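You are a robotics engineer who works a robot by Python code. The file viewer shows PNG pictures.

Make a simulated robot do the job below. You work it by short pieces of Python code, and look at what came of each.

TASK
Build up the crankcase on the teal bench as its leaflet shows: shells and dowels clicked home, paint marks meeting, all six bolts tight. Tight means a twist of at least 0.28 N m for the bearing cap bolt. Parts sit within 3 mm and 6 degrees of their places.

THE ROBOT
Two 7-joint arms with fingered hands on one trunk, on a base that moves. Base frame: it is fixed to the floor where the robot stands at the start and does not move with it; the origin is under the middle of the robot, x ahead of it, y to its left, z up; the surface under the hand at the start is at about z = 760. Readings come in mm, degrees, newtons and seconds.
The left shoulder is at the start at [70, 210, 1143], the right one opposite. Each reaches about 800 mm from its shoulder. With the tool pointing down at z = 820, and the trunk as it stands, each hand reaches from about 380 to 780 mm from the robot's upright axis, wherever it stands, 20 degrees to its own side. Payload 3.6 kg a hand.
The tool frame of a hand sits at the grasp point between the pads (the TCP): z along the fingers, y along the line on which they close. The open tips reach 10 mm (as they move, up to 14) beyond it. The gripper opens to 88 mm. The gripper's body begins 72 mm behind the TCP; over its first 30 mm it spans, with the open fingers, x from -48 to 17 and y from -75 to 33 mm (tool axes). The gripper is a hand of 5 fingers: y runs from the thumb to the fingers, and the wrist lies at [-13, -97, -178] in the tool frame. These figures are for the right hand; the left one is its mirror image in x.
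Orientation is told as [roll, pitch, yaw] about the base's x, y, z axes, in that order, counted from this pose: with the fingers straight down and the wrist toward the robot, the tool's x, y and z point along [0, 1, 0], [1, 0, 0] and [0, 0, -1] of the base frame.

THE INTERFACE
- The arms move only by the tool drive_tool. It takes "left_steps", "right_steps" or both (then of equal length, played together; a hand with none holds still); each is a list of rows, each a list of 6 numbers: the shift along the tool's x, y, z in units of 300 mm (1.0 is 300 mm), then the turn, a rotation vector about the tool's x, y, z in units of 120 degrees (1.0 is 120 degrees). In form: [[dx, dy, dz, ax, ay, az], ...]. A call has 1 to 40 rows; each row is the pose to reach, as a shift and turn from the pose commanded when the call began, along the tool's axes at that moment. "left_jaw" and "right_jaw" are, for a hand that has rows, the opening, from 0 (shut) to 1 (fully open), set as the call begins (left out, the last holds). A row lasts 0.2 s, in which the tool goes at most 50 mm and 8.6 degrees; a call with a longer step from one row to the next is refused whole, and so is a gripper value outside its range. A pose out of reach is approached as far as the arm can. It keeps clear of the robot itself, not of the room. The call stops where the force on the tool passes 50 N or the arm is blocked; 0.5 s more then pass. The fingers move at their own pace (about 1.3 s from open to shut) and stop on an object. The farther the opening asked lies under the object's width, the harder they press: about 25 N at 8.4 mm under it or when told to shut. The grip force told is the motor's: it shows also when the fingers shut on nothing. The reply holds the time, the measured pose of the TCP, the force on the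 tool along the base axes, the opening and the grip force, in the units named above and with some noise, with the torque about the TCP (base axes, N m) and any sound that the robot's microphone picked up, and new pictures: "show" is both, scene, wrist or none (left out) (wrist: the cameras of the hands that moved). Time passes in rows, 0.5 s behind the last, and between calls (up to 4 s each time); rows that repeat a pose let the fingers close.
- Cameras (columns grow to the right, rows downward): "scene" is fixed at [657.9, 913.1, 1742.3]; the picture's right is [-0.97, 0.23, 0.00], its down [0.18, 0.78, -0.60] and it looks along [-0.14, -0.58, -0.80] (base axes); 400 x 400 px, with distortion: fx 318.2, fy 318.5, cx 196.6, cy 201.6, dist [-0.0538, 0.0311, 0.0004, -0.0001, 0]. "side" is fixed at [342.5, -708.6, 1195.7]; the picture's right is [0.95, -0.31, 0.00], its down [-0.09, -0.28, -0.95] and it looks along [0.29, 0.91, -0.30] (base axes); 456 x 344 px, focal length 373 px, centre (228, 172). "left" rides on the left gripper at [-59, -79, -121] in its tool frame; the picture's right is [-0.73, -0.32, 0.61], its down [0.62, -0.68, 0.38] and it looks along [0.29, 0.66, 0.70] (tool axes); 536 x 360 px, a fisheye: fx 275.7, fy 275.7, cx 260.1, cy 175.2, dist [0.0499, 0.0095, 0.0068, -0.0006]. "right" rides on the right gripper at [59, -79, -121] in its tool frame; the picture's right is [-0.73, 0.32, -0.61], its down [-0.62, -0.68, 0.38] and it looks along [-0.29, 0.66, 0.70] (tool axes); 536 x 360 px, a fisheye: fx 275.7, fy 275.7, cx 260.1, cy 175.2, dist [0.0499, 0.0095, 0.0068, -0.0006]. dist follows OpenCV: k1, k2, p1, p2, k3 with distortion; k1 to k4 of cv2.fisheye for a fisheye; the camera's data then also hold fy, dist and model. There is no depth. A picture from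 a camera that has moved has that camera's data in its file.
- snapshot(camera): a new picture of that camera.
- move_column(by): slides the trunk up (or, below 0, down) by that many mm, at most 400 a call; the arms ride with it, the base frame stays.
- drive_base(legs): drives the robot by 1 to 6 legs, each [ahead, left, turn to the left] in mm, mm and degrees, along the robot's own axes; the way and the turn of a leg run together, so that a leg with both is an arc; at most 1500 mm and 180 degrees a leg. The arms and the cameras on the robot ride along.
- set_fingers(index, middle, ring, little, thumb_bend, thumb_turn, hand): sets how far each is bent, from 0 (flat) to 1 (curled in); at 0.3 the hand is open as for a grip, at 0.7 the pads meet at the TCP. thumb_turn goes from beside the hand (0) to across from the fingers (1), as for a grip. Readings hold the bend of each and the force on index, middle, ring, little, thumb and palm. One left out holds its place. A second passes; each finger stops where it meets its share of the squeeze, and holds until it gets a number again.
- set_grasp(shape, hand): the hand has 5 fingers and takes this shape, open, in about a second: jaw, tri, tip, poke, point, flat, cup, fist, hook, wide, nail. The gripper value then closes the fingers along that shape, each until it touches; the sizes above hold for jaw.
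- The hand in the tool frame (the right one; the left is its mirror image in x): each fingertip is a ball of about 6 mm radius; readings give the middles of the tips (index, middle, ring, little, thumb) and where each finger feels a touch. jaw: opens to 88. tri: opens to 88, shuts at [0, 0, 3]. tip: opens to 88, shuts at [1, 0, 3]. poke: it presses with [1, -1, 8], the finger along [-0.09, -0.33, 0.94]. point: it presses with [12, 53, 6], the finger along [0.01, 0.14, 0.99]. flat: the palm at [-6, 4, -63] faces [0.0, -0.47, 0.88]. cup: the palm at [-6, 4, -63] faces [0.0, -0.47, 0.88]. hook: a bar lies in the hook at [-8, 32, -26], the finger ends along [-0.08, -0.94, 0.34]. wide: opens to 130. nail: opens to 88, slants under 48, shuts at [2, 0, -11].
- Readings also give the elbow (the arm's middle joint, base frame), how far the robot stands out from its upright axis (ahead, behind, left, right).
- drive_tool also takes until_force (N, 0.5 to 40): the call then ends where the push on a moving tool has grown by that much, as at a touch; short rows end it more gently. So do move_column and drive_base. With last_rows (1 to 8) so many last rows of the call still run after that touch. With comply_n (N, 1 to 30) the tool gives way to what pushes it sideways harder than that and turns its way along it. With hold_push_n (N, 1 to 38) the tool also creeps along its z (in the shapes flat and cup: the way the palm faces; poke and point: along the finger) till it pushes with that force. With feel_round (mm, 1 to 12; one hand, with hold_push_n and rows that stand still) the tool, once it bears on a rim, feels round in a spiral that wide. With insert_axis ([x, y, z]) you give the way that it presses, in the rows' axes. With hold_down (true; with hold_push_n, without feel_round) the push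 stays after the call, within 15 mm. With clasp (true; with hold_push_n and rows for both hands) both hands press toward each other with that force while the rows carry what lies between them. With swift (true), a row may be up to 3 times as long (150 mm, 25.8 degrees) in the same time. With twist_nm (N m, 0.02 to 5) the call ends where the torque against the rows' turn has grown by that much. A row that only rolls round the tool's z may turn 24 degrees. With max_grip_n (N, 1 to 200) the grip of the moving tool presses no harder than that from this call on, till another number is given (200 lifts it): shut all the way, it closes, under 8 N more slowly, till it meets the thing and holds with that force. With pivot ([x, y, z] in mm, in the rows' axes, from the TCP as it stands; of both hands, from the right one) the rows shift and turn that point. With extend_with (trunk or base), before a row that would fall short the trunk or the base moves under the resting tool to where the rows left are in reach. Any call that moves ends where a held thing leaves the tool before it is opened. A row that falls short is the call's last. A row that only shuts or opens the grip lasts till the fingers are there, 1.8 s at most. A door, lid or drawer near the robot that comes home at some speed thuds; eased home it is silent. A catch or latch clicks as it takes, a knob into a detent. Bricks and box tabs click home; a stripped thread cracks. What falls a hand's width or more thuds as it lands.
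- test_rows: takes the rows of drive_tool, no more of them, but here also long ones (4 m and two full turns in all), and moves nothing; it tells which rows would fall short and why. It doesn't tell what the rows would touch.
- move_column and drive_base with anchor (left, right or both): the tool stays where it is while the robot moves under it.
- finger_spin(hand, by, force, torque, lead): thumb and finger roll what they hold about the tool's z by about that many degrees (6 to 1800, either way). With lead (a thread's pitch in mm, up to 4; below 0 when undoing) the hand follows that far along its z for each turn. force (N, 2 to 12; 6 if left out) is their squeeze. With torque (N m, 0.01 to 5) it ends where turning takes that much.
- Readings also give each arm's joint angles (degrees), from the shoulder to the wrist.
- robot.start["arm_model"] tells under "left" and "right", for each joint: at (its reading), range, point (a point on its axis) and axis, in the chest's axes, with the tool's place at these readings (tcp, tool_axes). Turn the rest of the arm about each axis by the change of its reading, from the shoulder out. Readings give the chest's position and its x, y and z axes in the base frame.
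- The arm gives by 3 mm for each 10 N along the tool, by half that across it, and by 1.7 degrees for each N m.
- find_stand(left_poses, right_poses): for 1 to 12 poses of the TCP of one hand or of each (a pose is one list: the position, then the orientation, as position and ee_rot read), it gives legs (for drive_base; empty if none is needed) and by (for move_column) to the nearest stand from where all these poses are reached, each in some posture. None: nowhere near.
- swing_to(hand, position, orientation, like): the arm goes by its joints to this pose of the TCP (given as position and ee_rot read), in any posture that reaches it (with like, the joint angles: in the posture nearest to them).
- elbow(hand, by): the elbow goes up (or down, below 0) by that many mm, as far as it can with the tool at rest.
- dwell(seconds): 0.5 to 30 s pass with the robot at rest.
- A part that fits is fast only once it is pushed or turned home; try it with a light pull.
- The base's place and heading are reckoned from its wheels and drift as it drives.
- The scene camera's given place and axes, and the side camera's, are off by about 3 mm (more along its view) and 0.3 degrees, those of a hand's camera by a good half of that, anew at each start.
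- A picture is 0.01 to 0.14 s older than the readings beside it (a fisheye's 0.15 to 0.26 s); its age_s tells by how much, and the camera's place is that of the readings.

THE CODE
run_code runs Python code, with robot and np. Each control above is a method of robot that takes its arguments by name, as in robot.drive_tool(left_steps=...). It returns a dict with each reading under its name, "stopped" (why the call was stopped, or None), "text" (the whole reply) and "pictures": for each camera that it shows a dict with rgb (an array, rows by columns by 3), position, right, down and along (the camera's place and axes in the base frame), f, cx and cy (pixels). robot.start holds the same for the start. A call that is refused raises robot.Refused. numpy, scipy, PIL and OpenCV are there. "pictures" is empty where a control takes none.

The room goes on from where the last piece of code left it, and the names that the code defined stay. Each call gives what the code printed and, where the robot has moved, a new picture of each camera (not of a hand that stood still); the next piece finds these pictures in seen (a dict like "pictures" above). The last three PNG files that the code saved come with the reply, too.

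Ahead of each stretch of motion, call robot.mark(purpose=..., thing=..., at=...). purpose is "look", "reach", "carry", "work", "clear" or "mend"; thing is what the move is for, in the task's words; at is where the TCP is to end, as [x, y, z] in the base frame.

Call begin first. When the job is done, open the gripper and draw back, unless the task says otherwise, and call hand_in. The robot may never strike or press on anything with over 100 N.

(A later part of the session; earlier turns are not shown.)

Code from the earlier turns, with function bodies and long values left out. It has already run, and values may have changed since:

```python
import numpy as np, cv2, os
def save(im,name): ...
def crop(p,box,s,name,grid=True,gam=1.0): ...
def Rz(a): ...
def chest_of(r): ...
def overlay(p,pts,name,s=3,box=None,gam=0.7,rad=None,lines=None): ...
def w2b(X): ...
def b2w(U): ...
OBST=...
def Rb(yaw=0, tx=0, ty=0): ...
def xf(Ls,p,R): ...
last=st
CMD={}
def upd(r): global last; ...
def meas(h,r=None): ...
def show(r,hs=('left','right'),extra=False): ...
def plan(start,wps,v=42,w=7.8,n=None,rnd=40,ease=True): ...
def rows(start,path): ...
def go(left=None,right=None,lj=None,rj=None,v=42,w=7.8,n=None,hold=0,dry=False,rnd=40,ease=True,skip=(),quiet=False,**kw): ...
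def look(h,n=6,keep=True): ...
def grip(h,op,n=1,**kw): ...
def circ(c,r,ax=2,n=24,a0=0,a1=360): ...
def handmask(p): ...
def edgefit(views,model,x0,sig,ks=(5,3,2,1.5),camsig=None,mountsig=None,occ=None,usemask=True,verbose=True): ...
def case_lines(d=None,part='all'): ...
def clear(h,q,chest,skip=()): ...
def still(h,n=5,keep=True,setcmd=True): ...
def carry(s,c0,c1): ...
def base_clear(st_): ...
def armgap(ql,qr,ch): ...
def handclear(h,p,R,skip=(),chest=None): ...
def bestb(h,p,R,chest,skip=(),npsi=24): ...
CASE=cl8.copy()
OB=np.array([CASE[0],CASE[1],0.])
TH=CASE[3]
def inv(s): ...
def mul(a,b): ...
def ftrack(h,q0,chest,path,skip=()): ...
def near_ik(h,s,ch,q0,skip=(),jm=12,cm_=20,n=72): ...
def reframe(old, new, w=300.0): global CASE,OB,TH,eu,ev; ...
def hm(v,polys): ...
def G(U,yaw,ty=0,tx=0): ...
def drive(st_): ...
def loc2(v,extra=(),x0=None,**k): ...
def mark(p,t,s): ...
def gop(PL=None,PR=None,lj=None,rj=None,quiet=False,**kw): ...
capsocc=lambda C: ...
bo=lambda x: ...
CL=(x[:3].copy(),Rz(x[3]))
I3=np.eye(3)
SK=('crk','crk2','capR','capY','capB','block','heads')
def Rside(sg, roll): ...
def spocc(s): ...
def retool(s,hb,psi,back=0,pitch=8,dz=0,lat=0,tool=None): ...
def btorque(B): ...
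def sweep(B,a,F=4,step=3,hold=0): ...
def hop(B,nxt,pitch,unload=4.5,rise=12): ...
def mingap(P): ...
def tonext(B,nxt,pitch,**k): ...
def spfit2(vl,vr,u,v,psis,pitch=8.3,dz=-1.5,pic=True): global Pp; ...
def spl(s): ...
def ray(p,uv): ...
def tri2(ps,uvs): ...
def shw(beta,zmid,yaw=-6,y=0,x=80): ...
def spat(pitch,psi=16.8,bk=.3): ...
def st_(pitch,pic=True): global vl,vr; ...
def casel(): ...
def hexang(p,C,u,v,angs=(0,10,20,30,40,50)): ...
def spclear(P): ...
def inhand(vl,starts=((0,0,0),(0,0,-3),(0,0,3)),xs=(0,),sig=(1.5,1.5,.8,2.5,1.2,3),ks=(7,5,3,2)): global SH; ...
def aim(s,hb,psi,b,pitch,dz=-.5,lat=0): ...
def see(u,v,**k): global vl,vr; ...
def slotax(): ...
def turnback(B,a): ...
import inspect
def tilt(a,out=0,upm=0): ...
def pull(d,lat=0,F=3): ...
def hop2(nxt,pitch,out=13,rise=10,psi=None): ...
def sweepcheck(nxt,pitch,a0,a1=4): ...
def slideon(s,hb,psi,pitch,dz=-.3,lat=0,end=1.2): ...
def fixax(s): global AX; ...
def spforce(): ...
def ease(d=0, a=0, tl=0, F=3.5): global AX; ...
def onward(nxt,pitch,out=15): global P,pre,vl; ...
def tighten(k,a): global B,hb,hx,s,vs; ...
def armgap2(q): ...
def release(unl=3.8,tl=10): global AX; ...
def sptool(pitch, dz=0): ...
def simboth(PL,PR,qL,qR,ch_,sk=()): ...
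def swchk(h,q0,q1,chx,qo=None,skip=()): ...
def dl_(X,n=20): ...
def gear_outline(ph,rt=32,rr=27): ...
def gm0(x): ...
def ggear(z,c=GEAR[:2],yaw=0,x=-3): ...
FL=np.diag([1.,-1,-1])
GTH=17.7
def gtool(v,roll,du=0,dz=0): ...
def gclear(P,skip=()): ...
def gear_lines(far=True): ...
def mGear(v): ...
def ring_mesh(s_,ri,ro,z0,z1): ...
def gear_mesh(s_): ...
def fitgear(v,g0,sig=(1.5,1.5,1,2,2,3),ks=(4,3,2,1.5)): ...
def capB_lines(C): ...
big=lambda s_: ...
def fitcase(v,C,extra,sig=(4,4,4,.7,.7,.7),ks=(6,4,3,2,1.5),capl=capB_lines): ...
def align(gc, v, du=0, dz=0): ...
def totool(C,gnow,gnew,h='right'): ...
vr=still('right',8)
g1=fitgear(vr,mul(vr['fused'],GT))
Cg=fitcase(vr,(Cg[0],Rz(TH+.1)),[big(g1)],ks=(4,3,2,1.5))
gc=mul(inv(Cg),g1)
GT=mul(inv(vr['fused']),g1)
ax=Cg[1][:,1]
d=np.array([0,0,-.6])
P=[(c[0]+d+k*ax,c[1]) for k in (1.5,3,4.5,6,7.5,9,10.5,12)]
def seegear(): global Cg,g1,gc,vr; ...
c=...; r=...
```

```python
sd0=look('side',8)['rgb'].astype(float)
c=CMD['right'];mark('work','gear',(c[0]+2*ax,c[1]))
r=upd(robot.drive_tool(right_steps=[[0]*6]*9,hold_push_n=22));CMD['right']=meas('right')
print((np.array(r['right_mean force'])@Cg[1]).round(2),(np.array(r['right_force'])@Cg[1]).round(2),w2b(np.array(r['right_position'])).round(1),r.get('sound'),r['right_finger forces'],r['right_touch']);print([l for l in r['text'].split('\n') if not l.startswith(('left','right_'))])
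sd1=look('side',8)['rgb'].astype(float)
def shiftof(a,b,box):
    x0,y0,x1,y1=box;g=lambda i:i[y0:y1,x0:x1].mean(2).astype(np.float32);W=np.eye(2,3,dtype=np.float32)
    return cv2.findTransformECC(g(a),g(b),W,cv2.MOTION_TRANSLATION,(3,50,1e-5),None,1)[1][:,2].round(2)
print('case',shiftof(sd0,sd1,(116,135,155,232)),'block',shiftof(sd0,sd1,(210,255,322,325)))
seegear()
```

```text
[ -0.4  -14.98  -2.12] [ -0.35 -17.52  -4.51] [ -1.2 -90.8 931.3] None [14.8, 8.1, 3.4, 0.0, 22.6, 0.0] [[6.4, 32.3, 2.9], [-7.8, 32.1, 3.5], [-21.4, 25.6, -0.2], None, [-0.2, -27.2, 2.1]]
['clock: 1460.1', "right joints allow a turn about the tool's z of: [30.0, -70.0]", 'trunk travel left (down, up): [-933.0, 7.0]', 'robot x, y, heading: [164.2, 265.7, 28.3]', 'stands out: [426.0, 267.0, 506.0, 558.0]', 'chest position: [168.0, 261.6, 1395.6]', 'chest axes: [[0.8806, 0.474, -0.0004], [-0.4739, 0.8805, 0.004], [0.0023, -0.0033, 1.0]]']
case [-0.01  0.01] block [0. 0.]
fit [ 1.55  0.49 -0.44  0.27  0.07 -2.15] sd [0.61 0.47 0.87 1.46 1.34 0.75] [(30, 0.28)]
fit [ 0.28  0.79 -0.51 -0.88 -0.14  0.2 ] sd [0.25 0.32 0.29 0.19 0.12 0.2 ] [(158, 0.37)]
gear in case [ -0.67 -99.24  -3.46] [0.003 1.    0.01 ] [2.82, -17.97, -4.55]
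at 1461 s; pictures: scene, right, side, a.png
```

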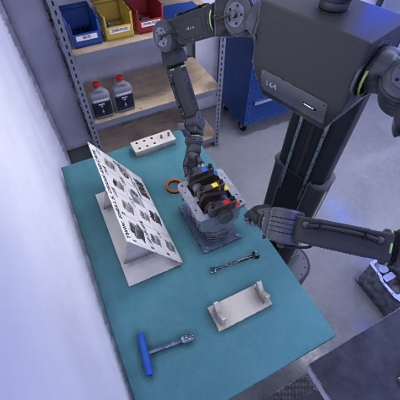

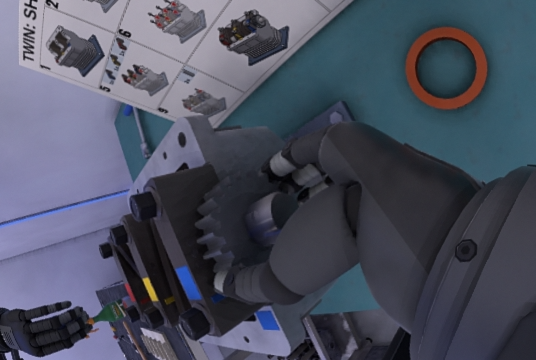

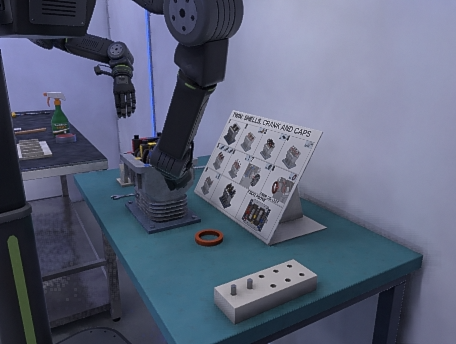

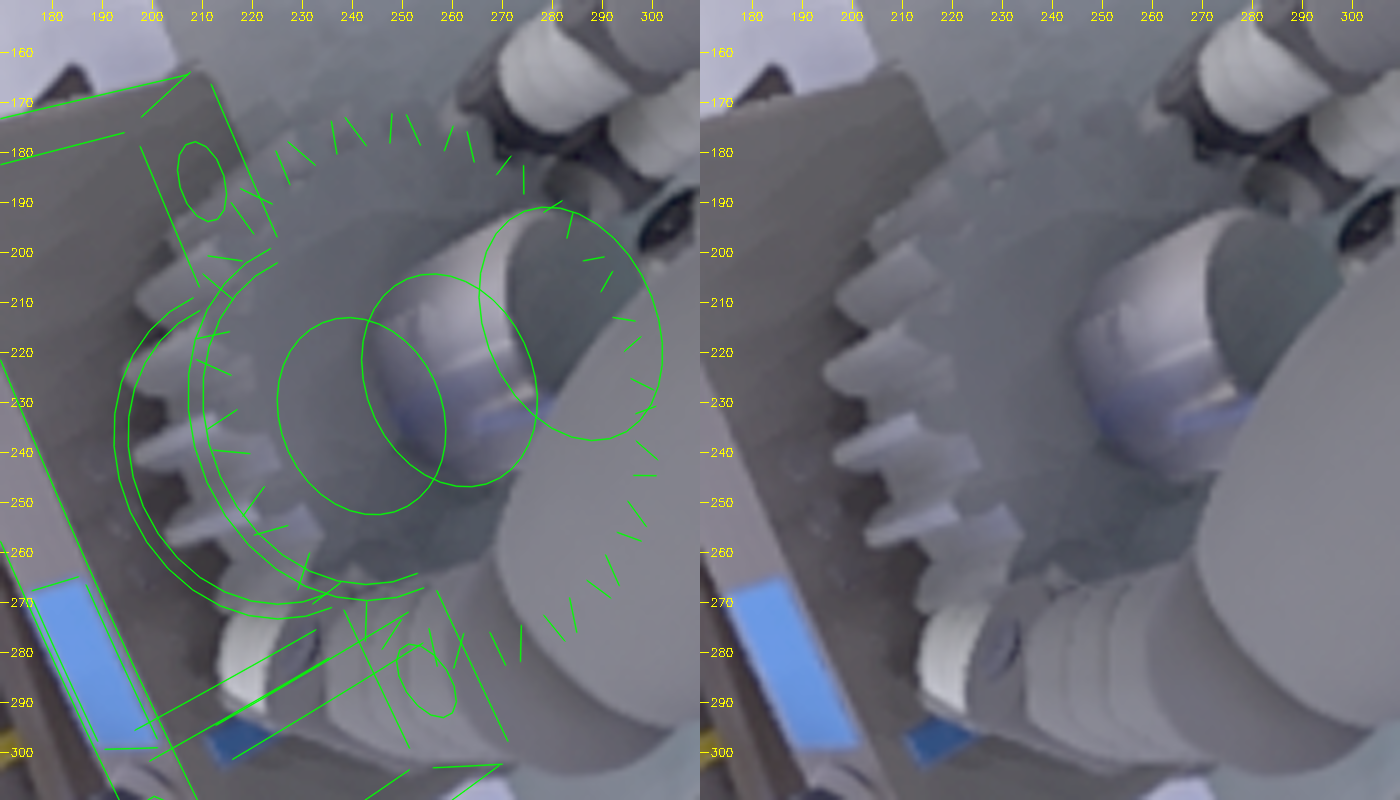

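```python
c=CMD['right'];t=(c[0]-8*ax,c[1]);mark('clear','gear',(c[0]-60*ax,c[1]))
r=upd(robot.drive_tool(right_steps=rows(c,[t,t,t])));CMD['right']=t;print((np.array(r['right_mean force'])@Cg[1]).round(2))
c=CMD['right'];P=[c,c]+[(c[0]-k*ax,c[1]) for k in (4,14,30,45,55)]
r=gop(PR=P,rj=.95)
vr=still('right',8)
crop(vr,(80,140,320,350),5,'a.png',gam=.6);
```

```text
[-0.97 -7.13 -4.77]
t 1466.0 stopped: None
right pos [494.  151.9 932.4] bench [   1.2 -146.5  932.4] rot [90.7, 55.0, 13.2] F [-0.9, 0.0, 0.3] T [0.0, 0.04, 0.0] w 80.2 gf 0.1 ff [0.0, 0.0, 0.1, 0.1, 0.0, 0.0] 
   q [18.8, 73.1, -103.9, 96.2, 54.8, 41.9, 122.0] clear 50.0 crk2
   right joints allow a turn about the tool's z of : [30.0, -60.0]
at 1466 s; pictures: scene, right, side, a.png
```

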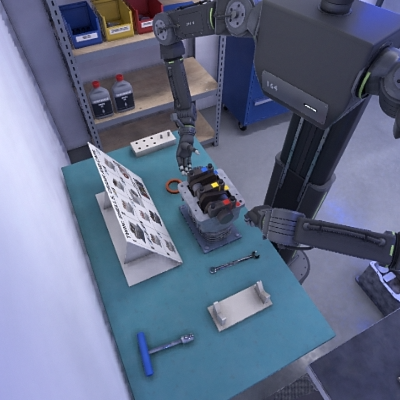

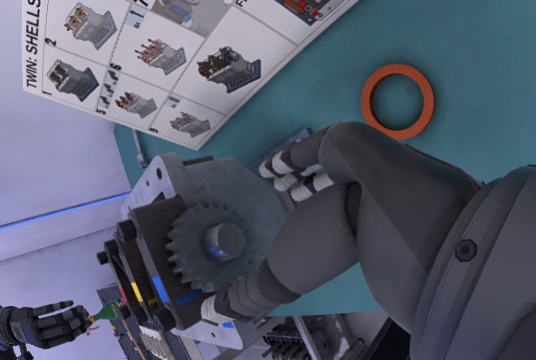

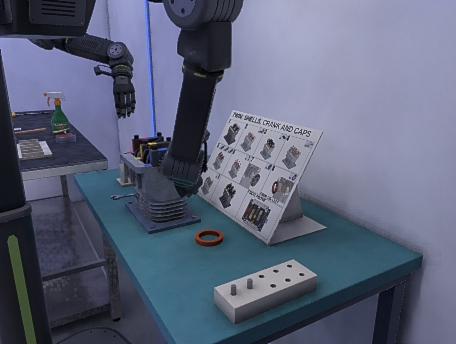

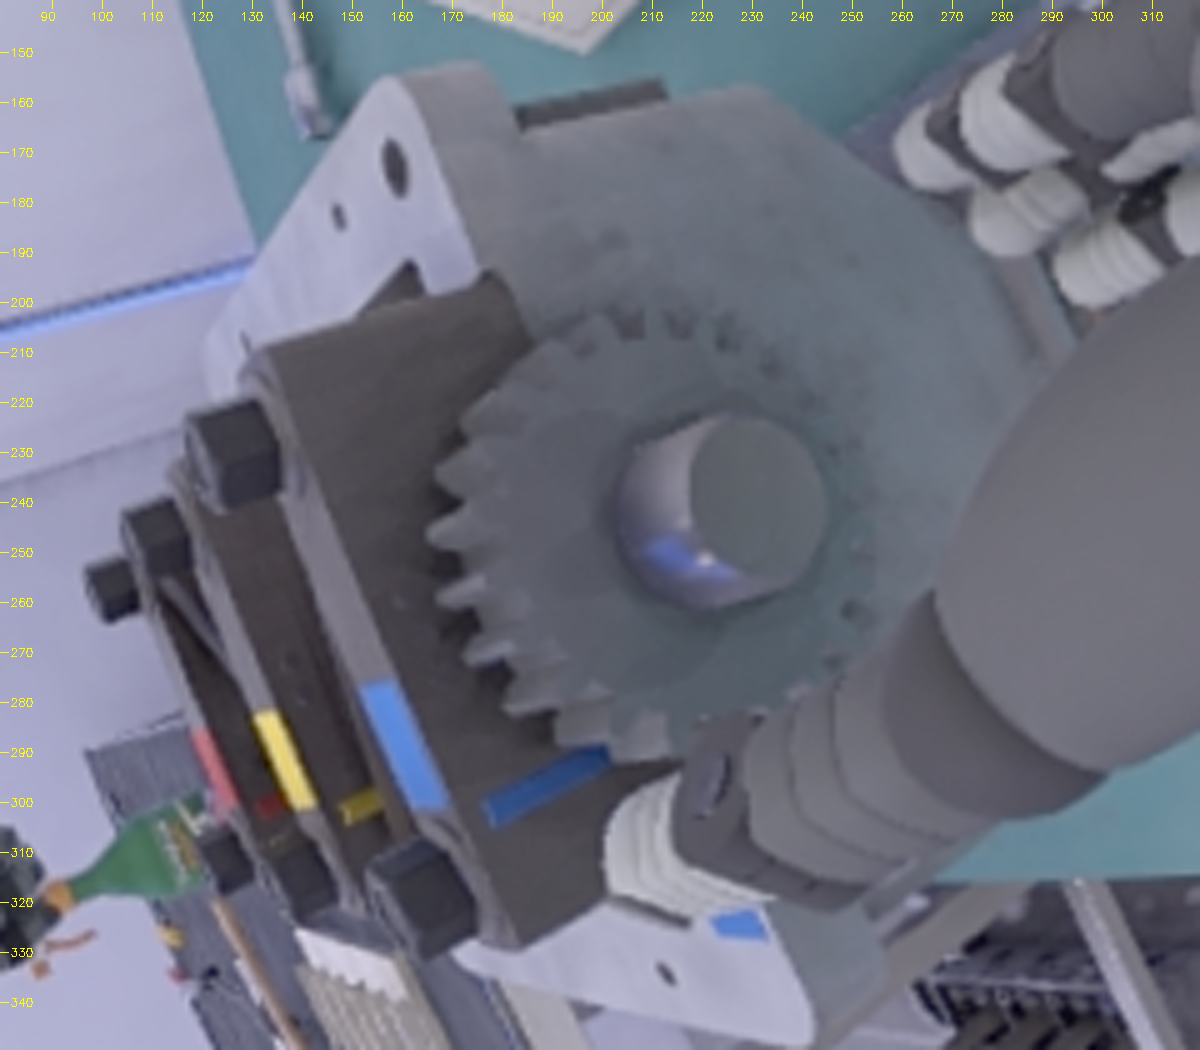

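```python
hm(vr,[[(252,160),(290,138),(330,115),(536,110),(536,360),(330,300),(280,306),(240,325),(198,322),(198,292),(225,280),(264,255),(275,228),(296,205),(268,192)]])
gcs=align(gc,-105)
Cg=fitcase(vr,(Cg[0],Rz(TH+.1)),[big(mul(Cg,gcs))],ks=(4,3,2,1.5))
def gear_on(C,x):
    s_=mul(mul(C,gcs),(np.array([0,0,x[0]]),Rz(x[1])));return s_
def gear_side():
    return [np.array([[32.4*np.cos(a),32.4*np.sin(a),1],[32.4*np.cos(a),32.4*np.sin(a),GTH-1]]) for a in np.radians(np.arange(22)*360/22)]
best=None
for sp in (-6,-3,0,3,6):
    nose=ring_mesh(gear_on(Cg,[0,0]),0,11.8,-19,-1)
    x,_,_=edgefit([vr],lambda x:xf(gear_lines(False),*gear_on(Cg,x))+xf(gear_outline(0,32.6,27.6),*mul(gear_on(Cg,x),(np.array([0,0,GTH]),I3))),[0,sp],[2,3],ks=(3,2,1.5),occ=lambda x:np.concatenate([gear_mesh(gear_on(Cg,x)),nose]))
def sm0(x):
    c=np.array([x[0],x[1],760.7+x[2]]);c0=np.array([x[0],x[1],760.7]);return [b2w(circ(c,x[3],2,40)),b2w(circ(c,x[4],2,40)),b2w(circ(c0,x[3],2,40)),b2w(circ(c0,x[4],2,40))]
def so0(x): return ring_mesh((b2w([x[0],x[1],760.7+x[2]]),FL),x[3]+.5,x[4]-.5,.2,x[2])
SEAL,_,_=edgefit([vr],sm0,[53,-208,12,25,35],[4,4,1,1,1],ks=(6,4,2,1.5),occ=so0)
save(overlay(vr,None,None,7,(345,50,450,150),gam=.7,lines=sm0(SEAL)),'b.png')
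```

```text
fit [-0.13 -0.39  0.71 -0.25 -0.25  0.1 ] sd [0.24 0.51 0.27 0.17 0.11 0.19] [(189, 0.37)]
fit [ 0.79 -4.57] sd [0.41 0.34] [(52, 0.38)]
fit [-2.48 -1.08] sd [0.35 0.32] [(57, 0.39)]
fit [-2.46 -1.01] sd [0.36 0.32] [(57, 0.37)]
fit [0.77 1.88] sd [0.45 0.4 ] [(57, 0.53)]
fit [0.96 6.09] sd [0.53 0.47] [(50, 0.54)]
fit [  46.71 -207.25   11.62   26.29   35.  ] sd [0.23 0.2  0.7  0.17 0.21] [(76, 0.11)]
at 1466 s; pictures: b.png
```

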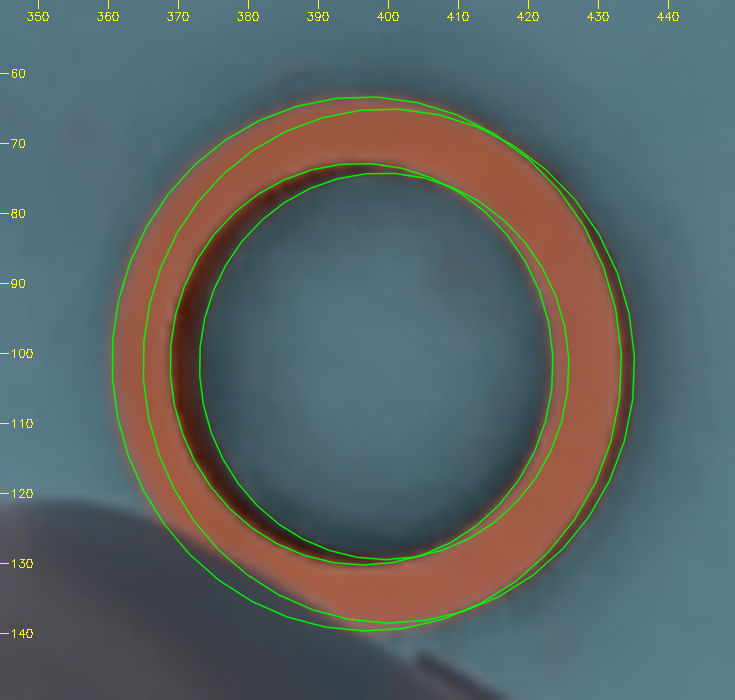

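```python
OBST['gear']=([-33,-106,897],[33,-86,963]);OBST['block']=([-70,-500,760],[130,-422,795]);OBST['spn']=([-100,170,760],[90,210,768])
def chS(u,v,hd,z): return (b2w([u,v,z]),Rz(TH+hd))
SKc=SK+('gear','case','case2')
def stool(v,roll): R=Rside(-1,roll);return (b2w([0,v,930]),R)
for st0 in ((-330,-200,5),(-360,-200,5),(-380,-200,0),(-340,-160,0),(-340,-240,10),(-380,-150,-5)):
  for z in (1300,1350,1398):
    c_=chS(*st0,z)
    pk=max(((bestb('left',*G([47,-207,769],y),c_,('bench',))[:3],y) for y in (-60,-40,-20,0)),key=lambda a:a[0][0])
    pl=max(((bestb('left',*stool(92,r_),c_,SKc)[:3],r_) for r_ in (20,40,60)),key=lambda a:a[0][0])
    dw=[(y,min(bestb('right',*G(U,y),c_,SKc)[0] for U in ([-39,-470,803],[-4,-469,803],[-71,70,946],[71,-70,946]))) for y in (0,30,60,90)]
    print(st0,z,round(base_clear(st0)),'pick',pk,'place',pl,'dowels',[(a,float(b)) for a,b in dw])
```

```text
(-330, -200, 5) 1300 168 pick ((np.float64(12.8), 25, 13), 0) place ((np.float64(26.0), 90, 27), 20) dowels [(0, -99.0), (30, -99.0), (60, 10.5), (90, 16.5)]
(-330, -200, 5) 1350 168 pick ((np.float64(11.9), 25, 11), 0) place ((np.float64(26.0), 90, 27), 20) dowels [(0, -99.0), (30, 2.3), (60, 13.2), (90, 16.6)]
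(-330, -200, 5) 1398 168 pick ((np.float64(11.6), 22, 15), 0) place ((np.float64(26.0), 113, 28), 40) dowels [(0, -99.0), (30, 5.6), (60, 14.3), (90, 15.9)]
(-360, -200, 5) 1300 138 pick ((np.float64(12.1), 25, 12), 0) place ((np.float64(26.0), 90, 31), 20) dowels [(0, -99.0), (30, 1.0), (60, 14.0), (90, 17.1)]
(-360, -200, 5) 1350 138 pick ((np.float64(11.8), 23, 17), 0) place ((np.float64(26.0), 90, 27), 20) dowels [(0, -99.0), (30, 2.8), (60, 15.1), (90, 16.8)]
(-360, -200, 5) 1398 138 pick ((np.float64(12.0), 23, 13), 0) place ((np.float64(26.0), 113, 26), 40) dowels [(0, -99.0), (30, 7.2), (60, 14.5), (90, 15.6)]
(-380, -200, 0) 1300 130 pick ((np.float64(12.8), 25, 14), 0) place ((np.float64(26.0), 90, 27), 20) dowels [(0, -99.0), (30, 1.3), (60, 10.3), (90, 11.7)]
(-380, -200, 0) 1350 130 pick ((np.float64(12.8), 25, 12), 0) place ((np.float64(26.0), 90, 26), 20) dowels [(0, -99.0), (30, 3.5), (60, 10.5), (90, 11.1)]
(-380, -200, 0) 1398 130 pick ((np.float64(11.5), 22, 16), 0) place ((np.float64(25.7), 113, 25), 40) dowels [(0, -99.0), (30, 3.5), (60, 9.7), (90, 9.5)]
(-340, -160, 0) 1300 170 pick ((np.float64(11.2), 24, 11), 0) place ((np.float64(26.0), 90, 25), 20) dowels [(0, -99.0), (30, 0.6), (60, 13.0), (90, 19.5)]
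(-340, -160, 0) 1350 170 pick ((np.float64(9.6), 18, 16), 0) place ((np.float64(26.0), 90, 33), 20) dowels [(0, -99.0), (30, 2.6), (60, 16.7), (90, 19.7)]
(-340, -160, 0) 1398 170 pick ((np.float64(10.1), 19, 12), 0) place ((np.float64(26.0), 90, 27), 20) dowels [(0, -99.0), (30, 8.1), (60, 18.3), (90, 19.1)]
(-340, -240, 10) 1300 148 pick ((np.float64(12.9), 24, 22), 0) place ((np.float64(25.9), 91, 25), 20) dowels [(0, -99.0), (30, -99.0), (60, 10.5), (90, 14.2)]
(-340, -240, 10) 1350 148 pick ((np.float64(12.8), 25, 12), 0) place ((np.float64(21.0), 90, 20), 20) dowels [(0, -99.0), (30, 0.8), (60, 11.3), (90, 13.8)]
(-340, -240, 10) 1398 148 pick ((np.float64(12.7), 24, 16), 0) place ((np.float64(21.4), 113, 21), 40) dowels [(0, -99.0), (30, 2.9), (60, 10.6), (90, 12.5)]
(-380, -150, -5) 1300 118 pick ((np.float64(11.6), 22, 11), 0) place ((np.float64(26.0), 90, 28), 20) dowels [(0, -99.0), (30, 1.9), (60, 14.6), (90, 16.2)]
(-380, -150, -5) 1350 118 pick ((np.float64(10.0), 23, 10), 0) place ((np.float64(26.0), 90, 26), 20) dowels [(0, -99.0), (30, 6.2), (60, 15.9), (90, 16.0)]
(-380, -150, -5) 1398 118 pick ((np.float64(9.8), 19, 13), 0) place ((np.float64(26.0), 90, 27), 20) dowels [(0, -99.0), (30, 9.9), (60, 15.5), (90, 14.8)]
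at 1466 s; pictures: none, as the robot has not moved
```

```python
for st0 in ((-350,-200,5),(-350,-250,0),(-350,-250,10),(-350,-300,10),(-380,-260,15),(-400,-230,10)):
  for z in (1320,1398):
    c_=chS(*st0,z)
    pk=[(y,)+tuple(float(a) for a in bestb('left',*G([47,-207,769],y),c_,('bench',))[:3]) for y in (0,15,30,45)]
    pl=max(((bestb('left',*stool(92,r_),c_,SKc)[:3],r_) for r_ in (20,40,60)),key=lambda a:a[0][0])
    dw=[(y,[float(bestb('right',*G(U,y),c_,SKc)[0]) for U in ([-39,-470,803],[-71,70,946],[71,-70,946])]) for y in (60,90)]
    print(st0,z,round(base_clear(st0)),'pick',pk,'place',float(pl[0][0]),pl[1],'dowels',dw)
for y in (-20,0,15,30,45): print(y,handclear('left',*G([47,-207,769],y),('bench',),chS(-350,-250,10,1398)))
```

```text
(-350, -200, 5) 1320 148 pick [(0, 12.0, 25.0, 11.0), (15, 16.3, 39.0, 16.0), (30, 11.6, 52.0, 11.0), (45, 6.3, 46.0, 6.0)] place 26.0 20 dowels [(60, [26.0, 13.8, 26.0]), (90, [26.0, 17.0, 26.0])]
(-350, -200, 5) 1398 148 pick [(0, 11.9, 23.0, 14.0), (15, 16.5, 32.0, 18.0), (30, 15.4, 36.0, 15.0), (45, 6.3, 32.0, 6.0)] place 26.0 40 dowels [(60, [26.0, 14.5, 26.0]), (90, [26.0, 15.7, 26.0])]
(-350, -250, 0) 1320 160 pick [(0, 12.9, 25.0, 20.0), (15, 18.6, 38.0, 18.0), (30, 15.1, 64.0, 14.0), (45, 7.5, 61.0, 7.0)] place 22.9 60 dowels [(60, [26.0, -99.0, 26.0]), (90, [26.0, 1.3, 25.2])]
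(-350, -250, 0) 1398 160 pick [(0, 12.8, 24.0, 17.0), (15, 21.9, 42.0, 21.0), (30, 19.7, 49.0, 19.0), (45, 14.0, 58.0, 13.0)] place 19.6 40 dowels [(60, [26.0, -99.0, 23.8]), (90, [26.0, -99.0, 21.1])]
(-350, -250, 10) 1320 138 pick [(0, 12.8, 24.0, 22.0), (15, 19.7, 45.0, 19.0), (30, 14.6, 62.0, 14.0), (45, 8.2, 48.0, 8.0)] place 22.6 20 dowels [(60, [26.0, 9.6, 26.0]), (90, [26.0, 12.3, 26.0])]
(-350, -250, 10) 1398 138 pick [(0, 12.7, 24.0, 17.0), (15, 19.3, 41.0, 18.0), (30, 19.4, 44.0, 19.0), (45, 13.2, 43.0, 13.0)] place 18.6 40 dowels [(60, [26.0, 8.6, 26.0]), (90, [26.0, 10.2, 26.0])]
(-350, -300, 10) 1320 138 pick [(0, 12.9, 25.0, 19.0), (15, 24.1, 47.0, 23.0), (30, 15.6, 64.0, 15.0), (45, 11.1, 60.0, 10.0)] place 15.1 60 dowels [(60, [26.0, -99.0, 26.0]), (90, [26.0, 1.4, 26.0])]
(-350, -300, 10) 1398 138 pick [(0, 12.8, 25.0, 16.0), (15, 22.3, 43.0, 26.0), (30, 22.6, 60.0, 22.0), (45, 17.8, 58.0, 17.0)] place 8.0 60 dowels [(60, [26.0, -99.0, 26.0]), (90, [26.0, -99.0, 25.0])]
(-380, -260, 15) 1320 98 pick [(0, 12.8, 24.0, 17.0), (15, 20.6, 42.0, 20.0), (30, 14.5, 53.0, 14.0), (45, 7.6, 51.0, 7.0)] place 20.1 60 dowels [(60, [26.0, 13.9, 26.0]), (90, [26.0, 16.7, 26.0])]
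(-380, -260, 15) 1398 98 pick [(0, 12.5, 24.0, 16.0), (15, 18.0, 36.0, 17.0), (30, 10.8, 42.0, 10.0), (45, -99.0, 0.0, 0.0)] place 12.3 60 dowels [(60, [26.0, 12.0, 26.0]), (90, [26.0, 13.6, 26.0])]
(-400, -230, 10) 1320 88 pick [(0, 12.7, 24.0, 16.0), (15, 18.7, 38.0, 18.0), (30, 13.8, 31.0, 13.0), (45, 8.7, 43.0, 8.0)] place 24.9 60 dowels [(60, [26.0, 15.0, 26.0]), (90, [26.0, 16.9, 26.0])]
(-400, -230, 10) 1398 88 pick [(0, 12.1, 23.0, 13.0), (15, 14.0, 36.0, 13.0), (30, -99.0, 0.0, 0.0), (45, -99.0, 0.0, 0.0)] place 16.5 60 dowels [(60, [26.0, 13.2, 26.0]), (90, [26.0, 13.9, 26.0])]
-20 (np.float64(-7.619681060172695), 'crk2')
0 (np.float64(26.330343736592553), 'crk2')
15 (np.float64(36.700000000000045), 'bench')
30 (np.float64(36.700000000000045), 'bench')
45 (np.float64(36.700000000000045), 'bench')
at 1466 s; pictures: none, as the robot has not moved
```

```python
S2=(-350,-215,7);cS2=chS(*S2,1397);ch=chest_of(last)
qR=np.array(last['right_joint angles']);qL=np.array(last['left_joint angles'])
for U in ([-20,-460,960],[-39,-470,803],[-71,70,946],[71,-70,946]):
    print(U,[ (near_ik('right',G(U,70),cS2,np.array(q_,float),SKc)).round() for q_ in ([-40,45,10,100,90,-55,-70],[20,60,-60,100,-90,50,120])])
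# left: from now to the hover over the seal
HL=G([47,-207,1045],18);HL1=carry(HL,cS2,ch);print(w2b(HL1[0]).round())
PLp=plan(CMD['left'],[HL1]);a=ftrack('left',qL,ch,PLp);print({k:v for k,v in a.items() if k!='Q'});print(a['Q'][::4].round())
b=ftrack('left',a['Q'][-1],cS2,plan(HL,[G([47,-207,769],18)]),('bench',));print({k:v for k,v in b.items() if k!='Q'})
print(bestb('left',*G([47,-207,769],18),cS2,('bench',)))
```

```text
[-20, -460, 960] [array([-31.,  51.,   2., 117.,  75., -54., -56.]), array([  9.,  82., -59., 117., -91.,  20., 132.])]
[-39, -470, 803] [array([-21.,  33.,  -6.,  85.,  76., -50., -86.]), array([  0.,  58., -56.,  85., -68.,  20.,  90.])]
[-71, 70, 946] [array([ 26., -11., -76.,  77.,  13., -58.,  16.]), array([ 35.,  -9., -86.,  77.,  18., -56.,  27.])]
[71, -70, 946] [array([ 17.,  -1., -41.,  85.,  25., -64., -24.]), array([  20.,    2.,  -45.,   85., -153.,   63.,  160.])]
[  98.  104. 1047.]
{'q': array([  93.,   -1., -126.,  112.,   49.,  -81.,  138.]), 'jm': 0, 'c': 84, 'hc': 92, 'err': np.float64(0.8), 'n': 19}
[[  51.   55.  -84.  118.   94.  -57.  -67.]
 [  48.   54.  -83.  124.   69.  -45.  -23.]
 [  38.   46.  -75.  129.   34.  -56.   24.]
 [  33.   31.  -72.  127.   12.  -81.   54.]
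 [  90.    4. -125.  116.   41.  -81.  131.]]
{'q': array([  44.,   -8., -127.,   51.,   17.,  -59.,  126.]), 'jm': 0, 'c': 26, 'hc': 37, 'err': np.float64(0.7), 'n': 9}
(np.float64(18.8), 36, 18, array([ 15.,  -5., -63.,  51., -30., -55.,  91.]))
at 1466 s; pictures: none, as the robot has not moved
```

```python
cL2=carry(CMD['left'],ch,cS2);cR2=carry(CMD['right'],ch,cS2);print(w2b(cL2[0]).round(),w2b(cR2[0]).round())
# clearance during the drive
for f in np.linspace(0,1,6):
    s1=np.array([-293,38,15.9]);c_=chS(*(s1+f*(np.array(S2)-s1)),1397);print(round(f,1),[(round(clear(h,q,c_)[0]),clear(h,q,c_)[1]) for h,q in (('left',qL),('right',qR))])
for W in ([G([-60,-190,1000],-75),G([10,-235,905],-15),G([47,-207,815],18)],[G([-20,-190,1005],-70),G([40,-235,905],-5),G([47,-207,815],18)]):
    PLp=plan(cL2,W);a=ftrack('left',qL,cS2,PLp);print({k:v for k,v in a.items() if k!='Q'});print([(round(clear('left',q,cS2)[0]),clear('left',q,cS2)[1]) for q in a['Q'][::2]])
    b=ftrack('left',a['Q'][-1],cS2,plan(W[-1],[G([47,-207,769],18)]),('bench',));print({k:v for k,v in b.items() if k!='Q'},clear('left',b['Q'][-1],cS2,('bench',)))
```

```text
[ -63.  -57. 1021.] [ -87. -440.  933.]
0.0 [(128, 'heads'), (47, 'crk2')]
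0.2 [(84, 'heads'), (107, 'crk2')]
0.4 [(65, 'heads'), (125, 'bench')]
0.6 [(64, 'heads'), (100, 'block')]
0.8 [(64, 'heads'), (91, 'block')]
1.0 [(65, 'heads'), (95, 'block')]
{'q': array([ 12.,  -1., -60.,  68., -28., -65.,  82.]), 'jm': 15, 'c': 52, 'hc': 37, 'err': np.float64(0.9), 'n': 19}
[(61, 'heads'), (57, 'heads'), (74, 'heads'), (79, 'crk2'), (71, 'crk2'), (72, 'crk2'), (62, 'crk2'), (52, 'crk2'), (41, 'crk2'), (37, 'crk2')]
{'q': array([ 14.,  -5., -61.,  51., -32., -55.,  89.]), 'jm': 18, 'c': 38, 'hc': 37, 'err': np.float64(0.7), 'n': 3} (np.float64(36.85636215567956), 'bench')
{'q': array([ 14.,   0., -64.,  68., -25., -66.,  84.]), 'jm': 12, 'c': 49, 'hc': 37, 'err': np.float64(0.6), 'n': 19}
[(61, 'heads'), (57, 'heads'), (70, 'heads'), (78, 'crk2'), (73, 'crk2'), (73, 'crk2'), (68, 'crk2'), (58, 'crk2'), (44, 'crk2'), (37, 'crk2')]
{'q': array([ 16.,  -5., -65.,  51., -29., -56.,  91.]), 'jm': 18, 'c': 36, 'hc': 37, 'err': np.float64(0.7), 'n': 3} (np.float64(36.052315680949874), 'crk2')
at 1466 s; pictures: none, as the robot has not moved
```

```python
mark('reach','seal',cL2)
drive(S2);show(last,['left','right'])
vl=still('left',8)
print(w2b(chest_of(last)[0]).round(1))
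```

```text
None [163.9, 10.6, 19.7] 1469.1
t 1469.1 stopped: None
left pos [ 413.3  225.3 1020.7] bench [ -61.9  -57.5 1020.7] rot [0.1, -1.5, -101.5] F [0.5, -0.7, -0.1] T [0.01, 0.0, -0.01] w 25.8 gf 0.0 ff [0.1, 0.1, 0.1, 0.0, 0.0, 0.0] 
   q [51.2, 55.2, -84.4, 118.2, 94.3, -59.1, -69.6] clear 63.0 heads
right pos [ 472.8 -151.9  933.2] bench [ -84.7 -438.6  933.2] rot [90.6, 55.0, 4.4] F [-0.2, -0.6, 0.8] T [0.0, 0.0, 0.0] w 80.2 gf 0.1 ff [0.0, 0.1, 0.0, 0.0, 0.1, 0.1] 
   q [18.7, 73.0, -103.9, 96.3, 54.9, 41.9, 121.8] clear 93.0 block
[-347.7 -212.4 1395.5]
at 1470 s; pictures: scene, right, left, side
```

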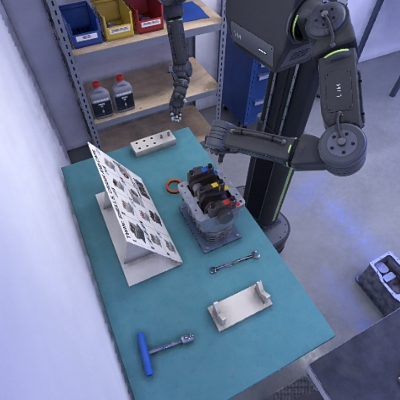

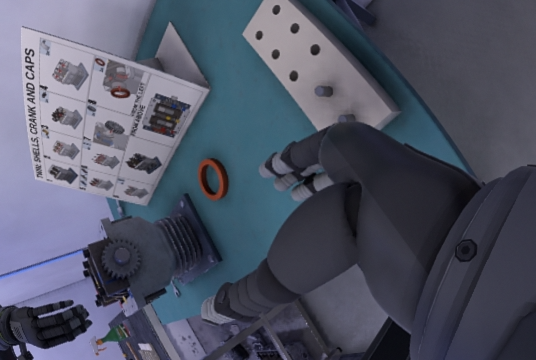

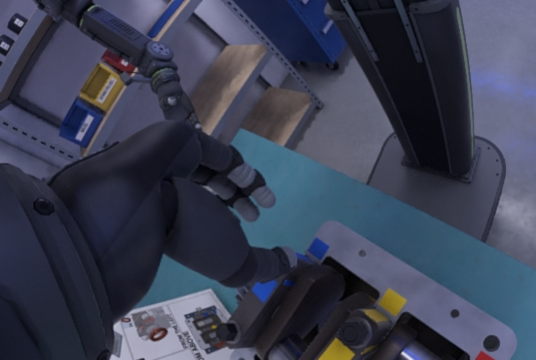

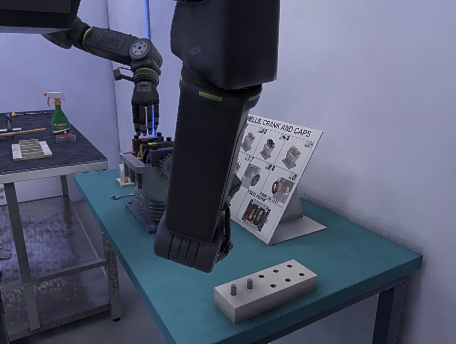

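```python
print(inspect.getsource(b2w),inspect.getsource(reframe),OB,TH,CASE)
vr=still('right',8)
vl['mask']=handmask(vl);x=loc2(vl,[capsocc(CL)],x0=np.r_[CL[0],TH],ks=(12,8,6,4,3,2,1.5));Cn=(x[:3].copy(),Rz(x[3]))
a=overlay(vl,None,None,3,(200,180,536,360),gam=.7,lines=xf(case_lines(None,'all'),*Cn))
S1_,_,_=edgefit([vr],sm0,SEAL,[8,8,.1,.1,.1],ks=(10,6,4,2,1.5),occ=so0)
b=overlay(vr,None,None,3,(60,130,396,310),gam=.7,lines=sm0(S1_)+capB_lines(Cn))
save(np.vstack([a,b]),'a.png')
```

```text
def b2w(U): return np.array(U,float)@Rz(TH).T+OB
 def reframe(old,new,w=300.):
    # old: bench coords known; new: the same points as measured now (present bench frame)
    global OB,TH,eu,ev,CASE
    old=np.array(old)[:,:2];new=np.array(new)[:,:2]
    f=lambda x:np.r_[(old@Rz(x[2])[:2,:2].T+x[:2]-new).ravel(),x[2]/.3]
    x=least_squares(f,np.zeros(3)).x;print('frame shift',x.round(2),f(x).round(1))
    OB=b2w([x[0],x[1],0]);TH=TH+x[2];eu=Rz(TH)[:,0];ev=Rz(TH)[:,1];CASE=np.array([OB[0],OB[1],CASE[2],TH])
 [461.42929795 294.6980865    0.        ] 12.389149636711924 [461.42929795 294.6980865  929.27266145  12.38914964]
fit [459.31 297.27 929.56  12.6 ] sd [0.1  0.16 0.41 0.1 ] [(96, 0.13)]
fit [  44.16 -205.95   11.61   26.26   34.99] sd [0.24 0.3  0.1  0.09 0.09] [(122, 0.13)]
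at 1470 s; pictures: a.png
```

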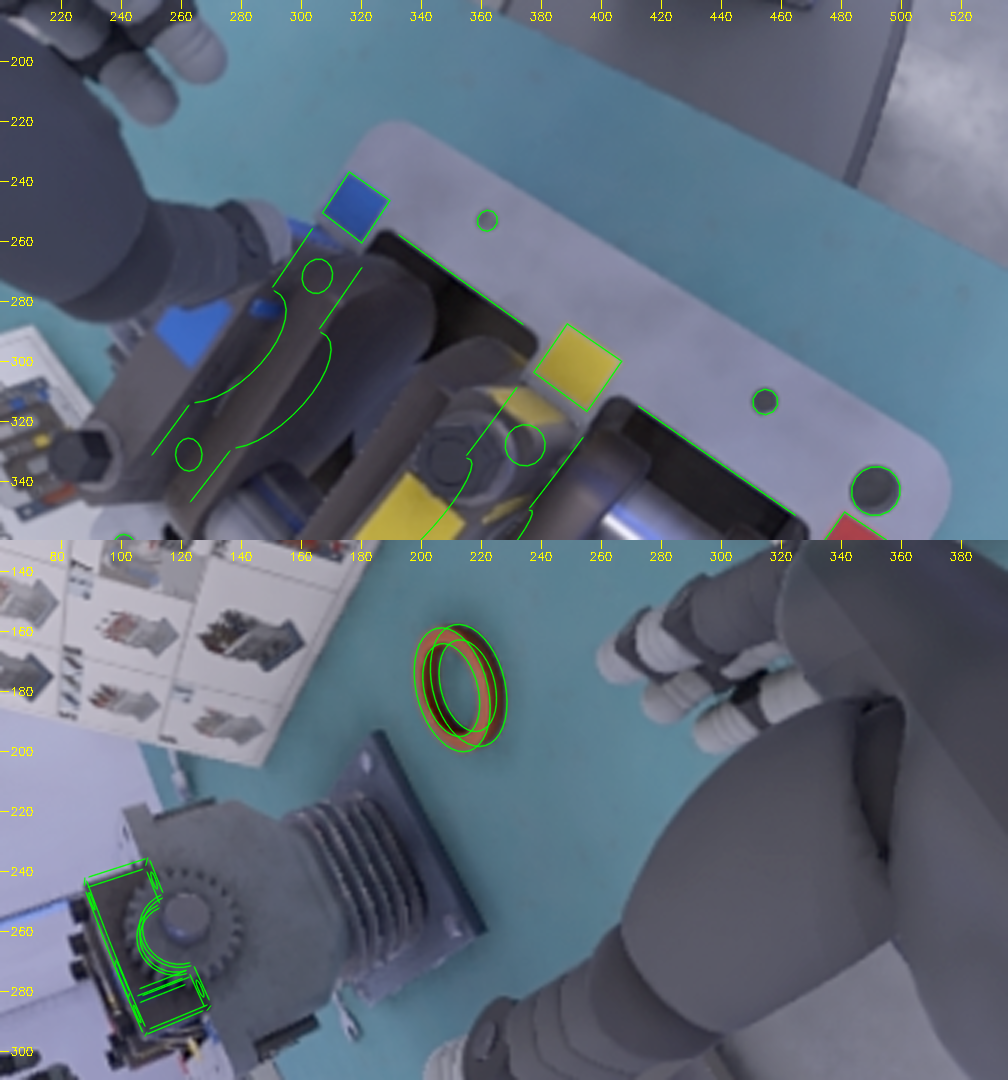

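```python
CL=Cn;SEAL=S1_;ch=chest_of(last)
def gseal(z,yaw=18,x=2.5):
    R=Rb(yaw);return (b2w([SEAL[0],SEAL[1],z])-R@[x,0,0],R)
W=[G([-60,-190,1003],-75),G([8,-235,905],-15),gseal(805)]
PLp=plan(CMD['left'],W);a=ftrack('left',last['left_joint angles'],ch,PLp);print({k:v for k,v in a.items() if k!='Q'},min(armgap(q,last['right_joint angles'],ch) for q in a['Q']))
tx=robot.test_rows(left_steps=rows(CMD['left'],PLp))['text'];print(tx[:80]);assert tx.startswith('every')
mark('reach','seal',gseal(772))
r=gop(PL=PLp,lj=1.0,max_grip_n=10)
vl=still('left',8);vl['mask']=handmask(vl)
SEAL,_,_=edgefit([vl],sm0,SEAL,[4,4,.7,.3,.3],ks=(8,5,3,2,1.5),occ=so0)
save(overlay(vl,None,None,4,(170,130,420,340),gam=.7,lines=sm0(SEAL)),'a.png');print(last['left_fingertips'])
```

```text
{'q': array([ 12.,  -2., -61.,  64., -29., -63.,  84.]), 'jm': 14, 'c': 48, 'hc': 42, 'err': np.float64(1.0), 'n': 19} 157.02926870907908
every row is in reach
left fingertips at the last pose, as now bent (base frame)
t 1474.6 stopped: None
left pos [550.6 100.3 804.5] bench [  45.4 -209.   804.5] rot [0.2, 0.2, 30.2] F [-1.2, -0.1, -0.2] T [0.0, 0.02, 0.0] w 85.3 gf 0.1 ff [0.0, 0.0, 0.0, 0.0, 0.0, 0.0] 
   q [11.8, -1.6, -61.3, 64.9, -28.8, -63.1, 83.9] clear 42.0 crk2
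   left joints allow a turn about the tool's z of : [80.0, -10.0]
fit [  45.38 -205.06   11.15   26.07   34.76] sd [0.13 0.16 0.3  0.1  0.12] [(97, 0.11)]
[[-4.7, 48.9, 1.1], [9.7, 50.0, 3.0], [23.1, 50.8, -0.8], [35.8, 48.8, -16.2], [0.6, -50.4, 0.5]]
at 1475 s; pictures: scene, left, side, a.png
```

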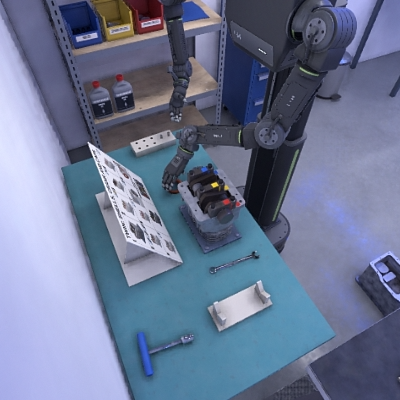

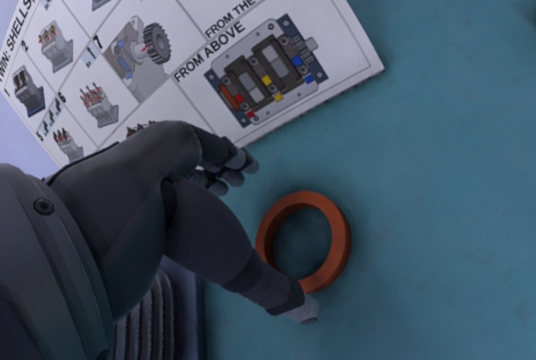

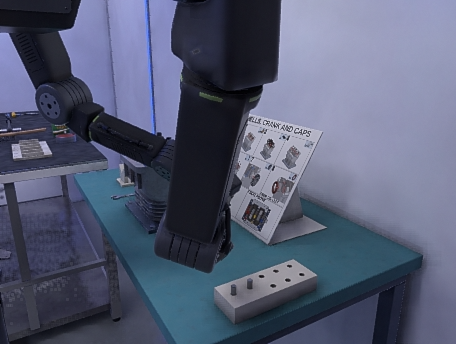

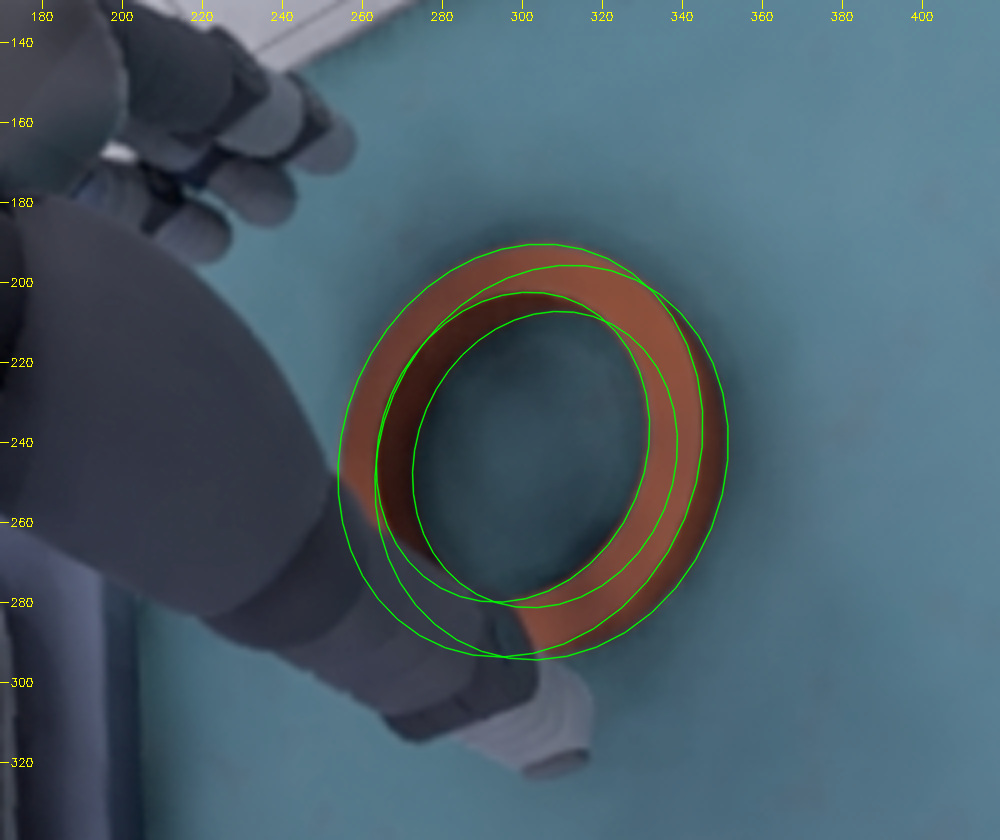

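```python
vleaf=vl;crop(vl,(190,5,345,130),8,'b.png',gam=.8)
t=gseal(772.0);r=go(left=[t],until_force=4,ease=False)
r=grip('left',0.0,max_grip_n=10)
vl=still('left',8);vl['mask']=handmask(vl)
x,_,_=edgefit([vl],sm0,SEAL,[3,3,.3,.1,.1],ks=(6,4,3,2,1.5),occ=so0)
save(overlay(vl,None,None,4,(170,130,420,340),gam=.7,lines=sm0(x)),'a.png')
```

```text
t 1476.9 stopped: None
left pos [550.8 100.8 773.7] bench [  45.7 -208.6  773.7] rot [0.2, 0.2, 30.2] F [-1.3, -0.1, 0.1] T [-0.03, 0.01, 0.02] w 85.3 gf 0.1 ff [0.0, 0.0, 0.1, 0.0, 0.0, 0.1] 
   q [16.6, -3.3, -68.8, 53.4, -26.3, -58.2, 93.0] clear 35.0 crk2
   left joints allow a turn about the tool's z of : [90.0, 0.0]
t 1478.4 stopped: None
left pos [550.6 100.8 773.6] bench [  45.5 -208.5  773.6] rot [0.2, 0.2, 30.2] F [0.2, 0.0, -0.4] T [-0.02, -0.03, -0.03] w 60.2 gf 9.9 ff [2.9, 1.4, 0.1, 0.0, 4.4, 0.0] 
   q [16.6, -3.3, -68.8, 53.3, -26.2, -58.2, 93.0] clear 35.0 crk2
   tips [[-5.4, 36.6, 3.6], [9.2, 35.3, 3.4], [22.7, 31.3, -0.4], [35.5, 32.2, -10.5], [-0.2, -37.8, 2.1]] bend [0.43, 0.44, 0.47, 0.48, 0.42, 0.99]
   left_mean force : [-0.08, 0.06, 0.06]
   left_touch : [[-5.9, 31.3, 3.2], [9.5, 30.7, 3.3], None, None, [0.5, -33.5, 2.3]]
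   right_mean force : [-0.18, -0.04, -0.02]
   left joints allow a turn about the tool's z of : [90.0, 0.0]
fit [  45.66 -205.81   11.18   26.07   34.74] sd [0.16 0.14 0.24 0.08 0.09] [(59, 0.13)]
at 1479 s; pictures: scene, left, side, b.png, a.png
```

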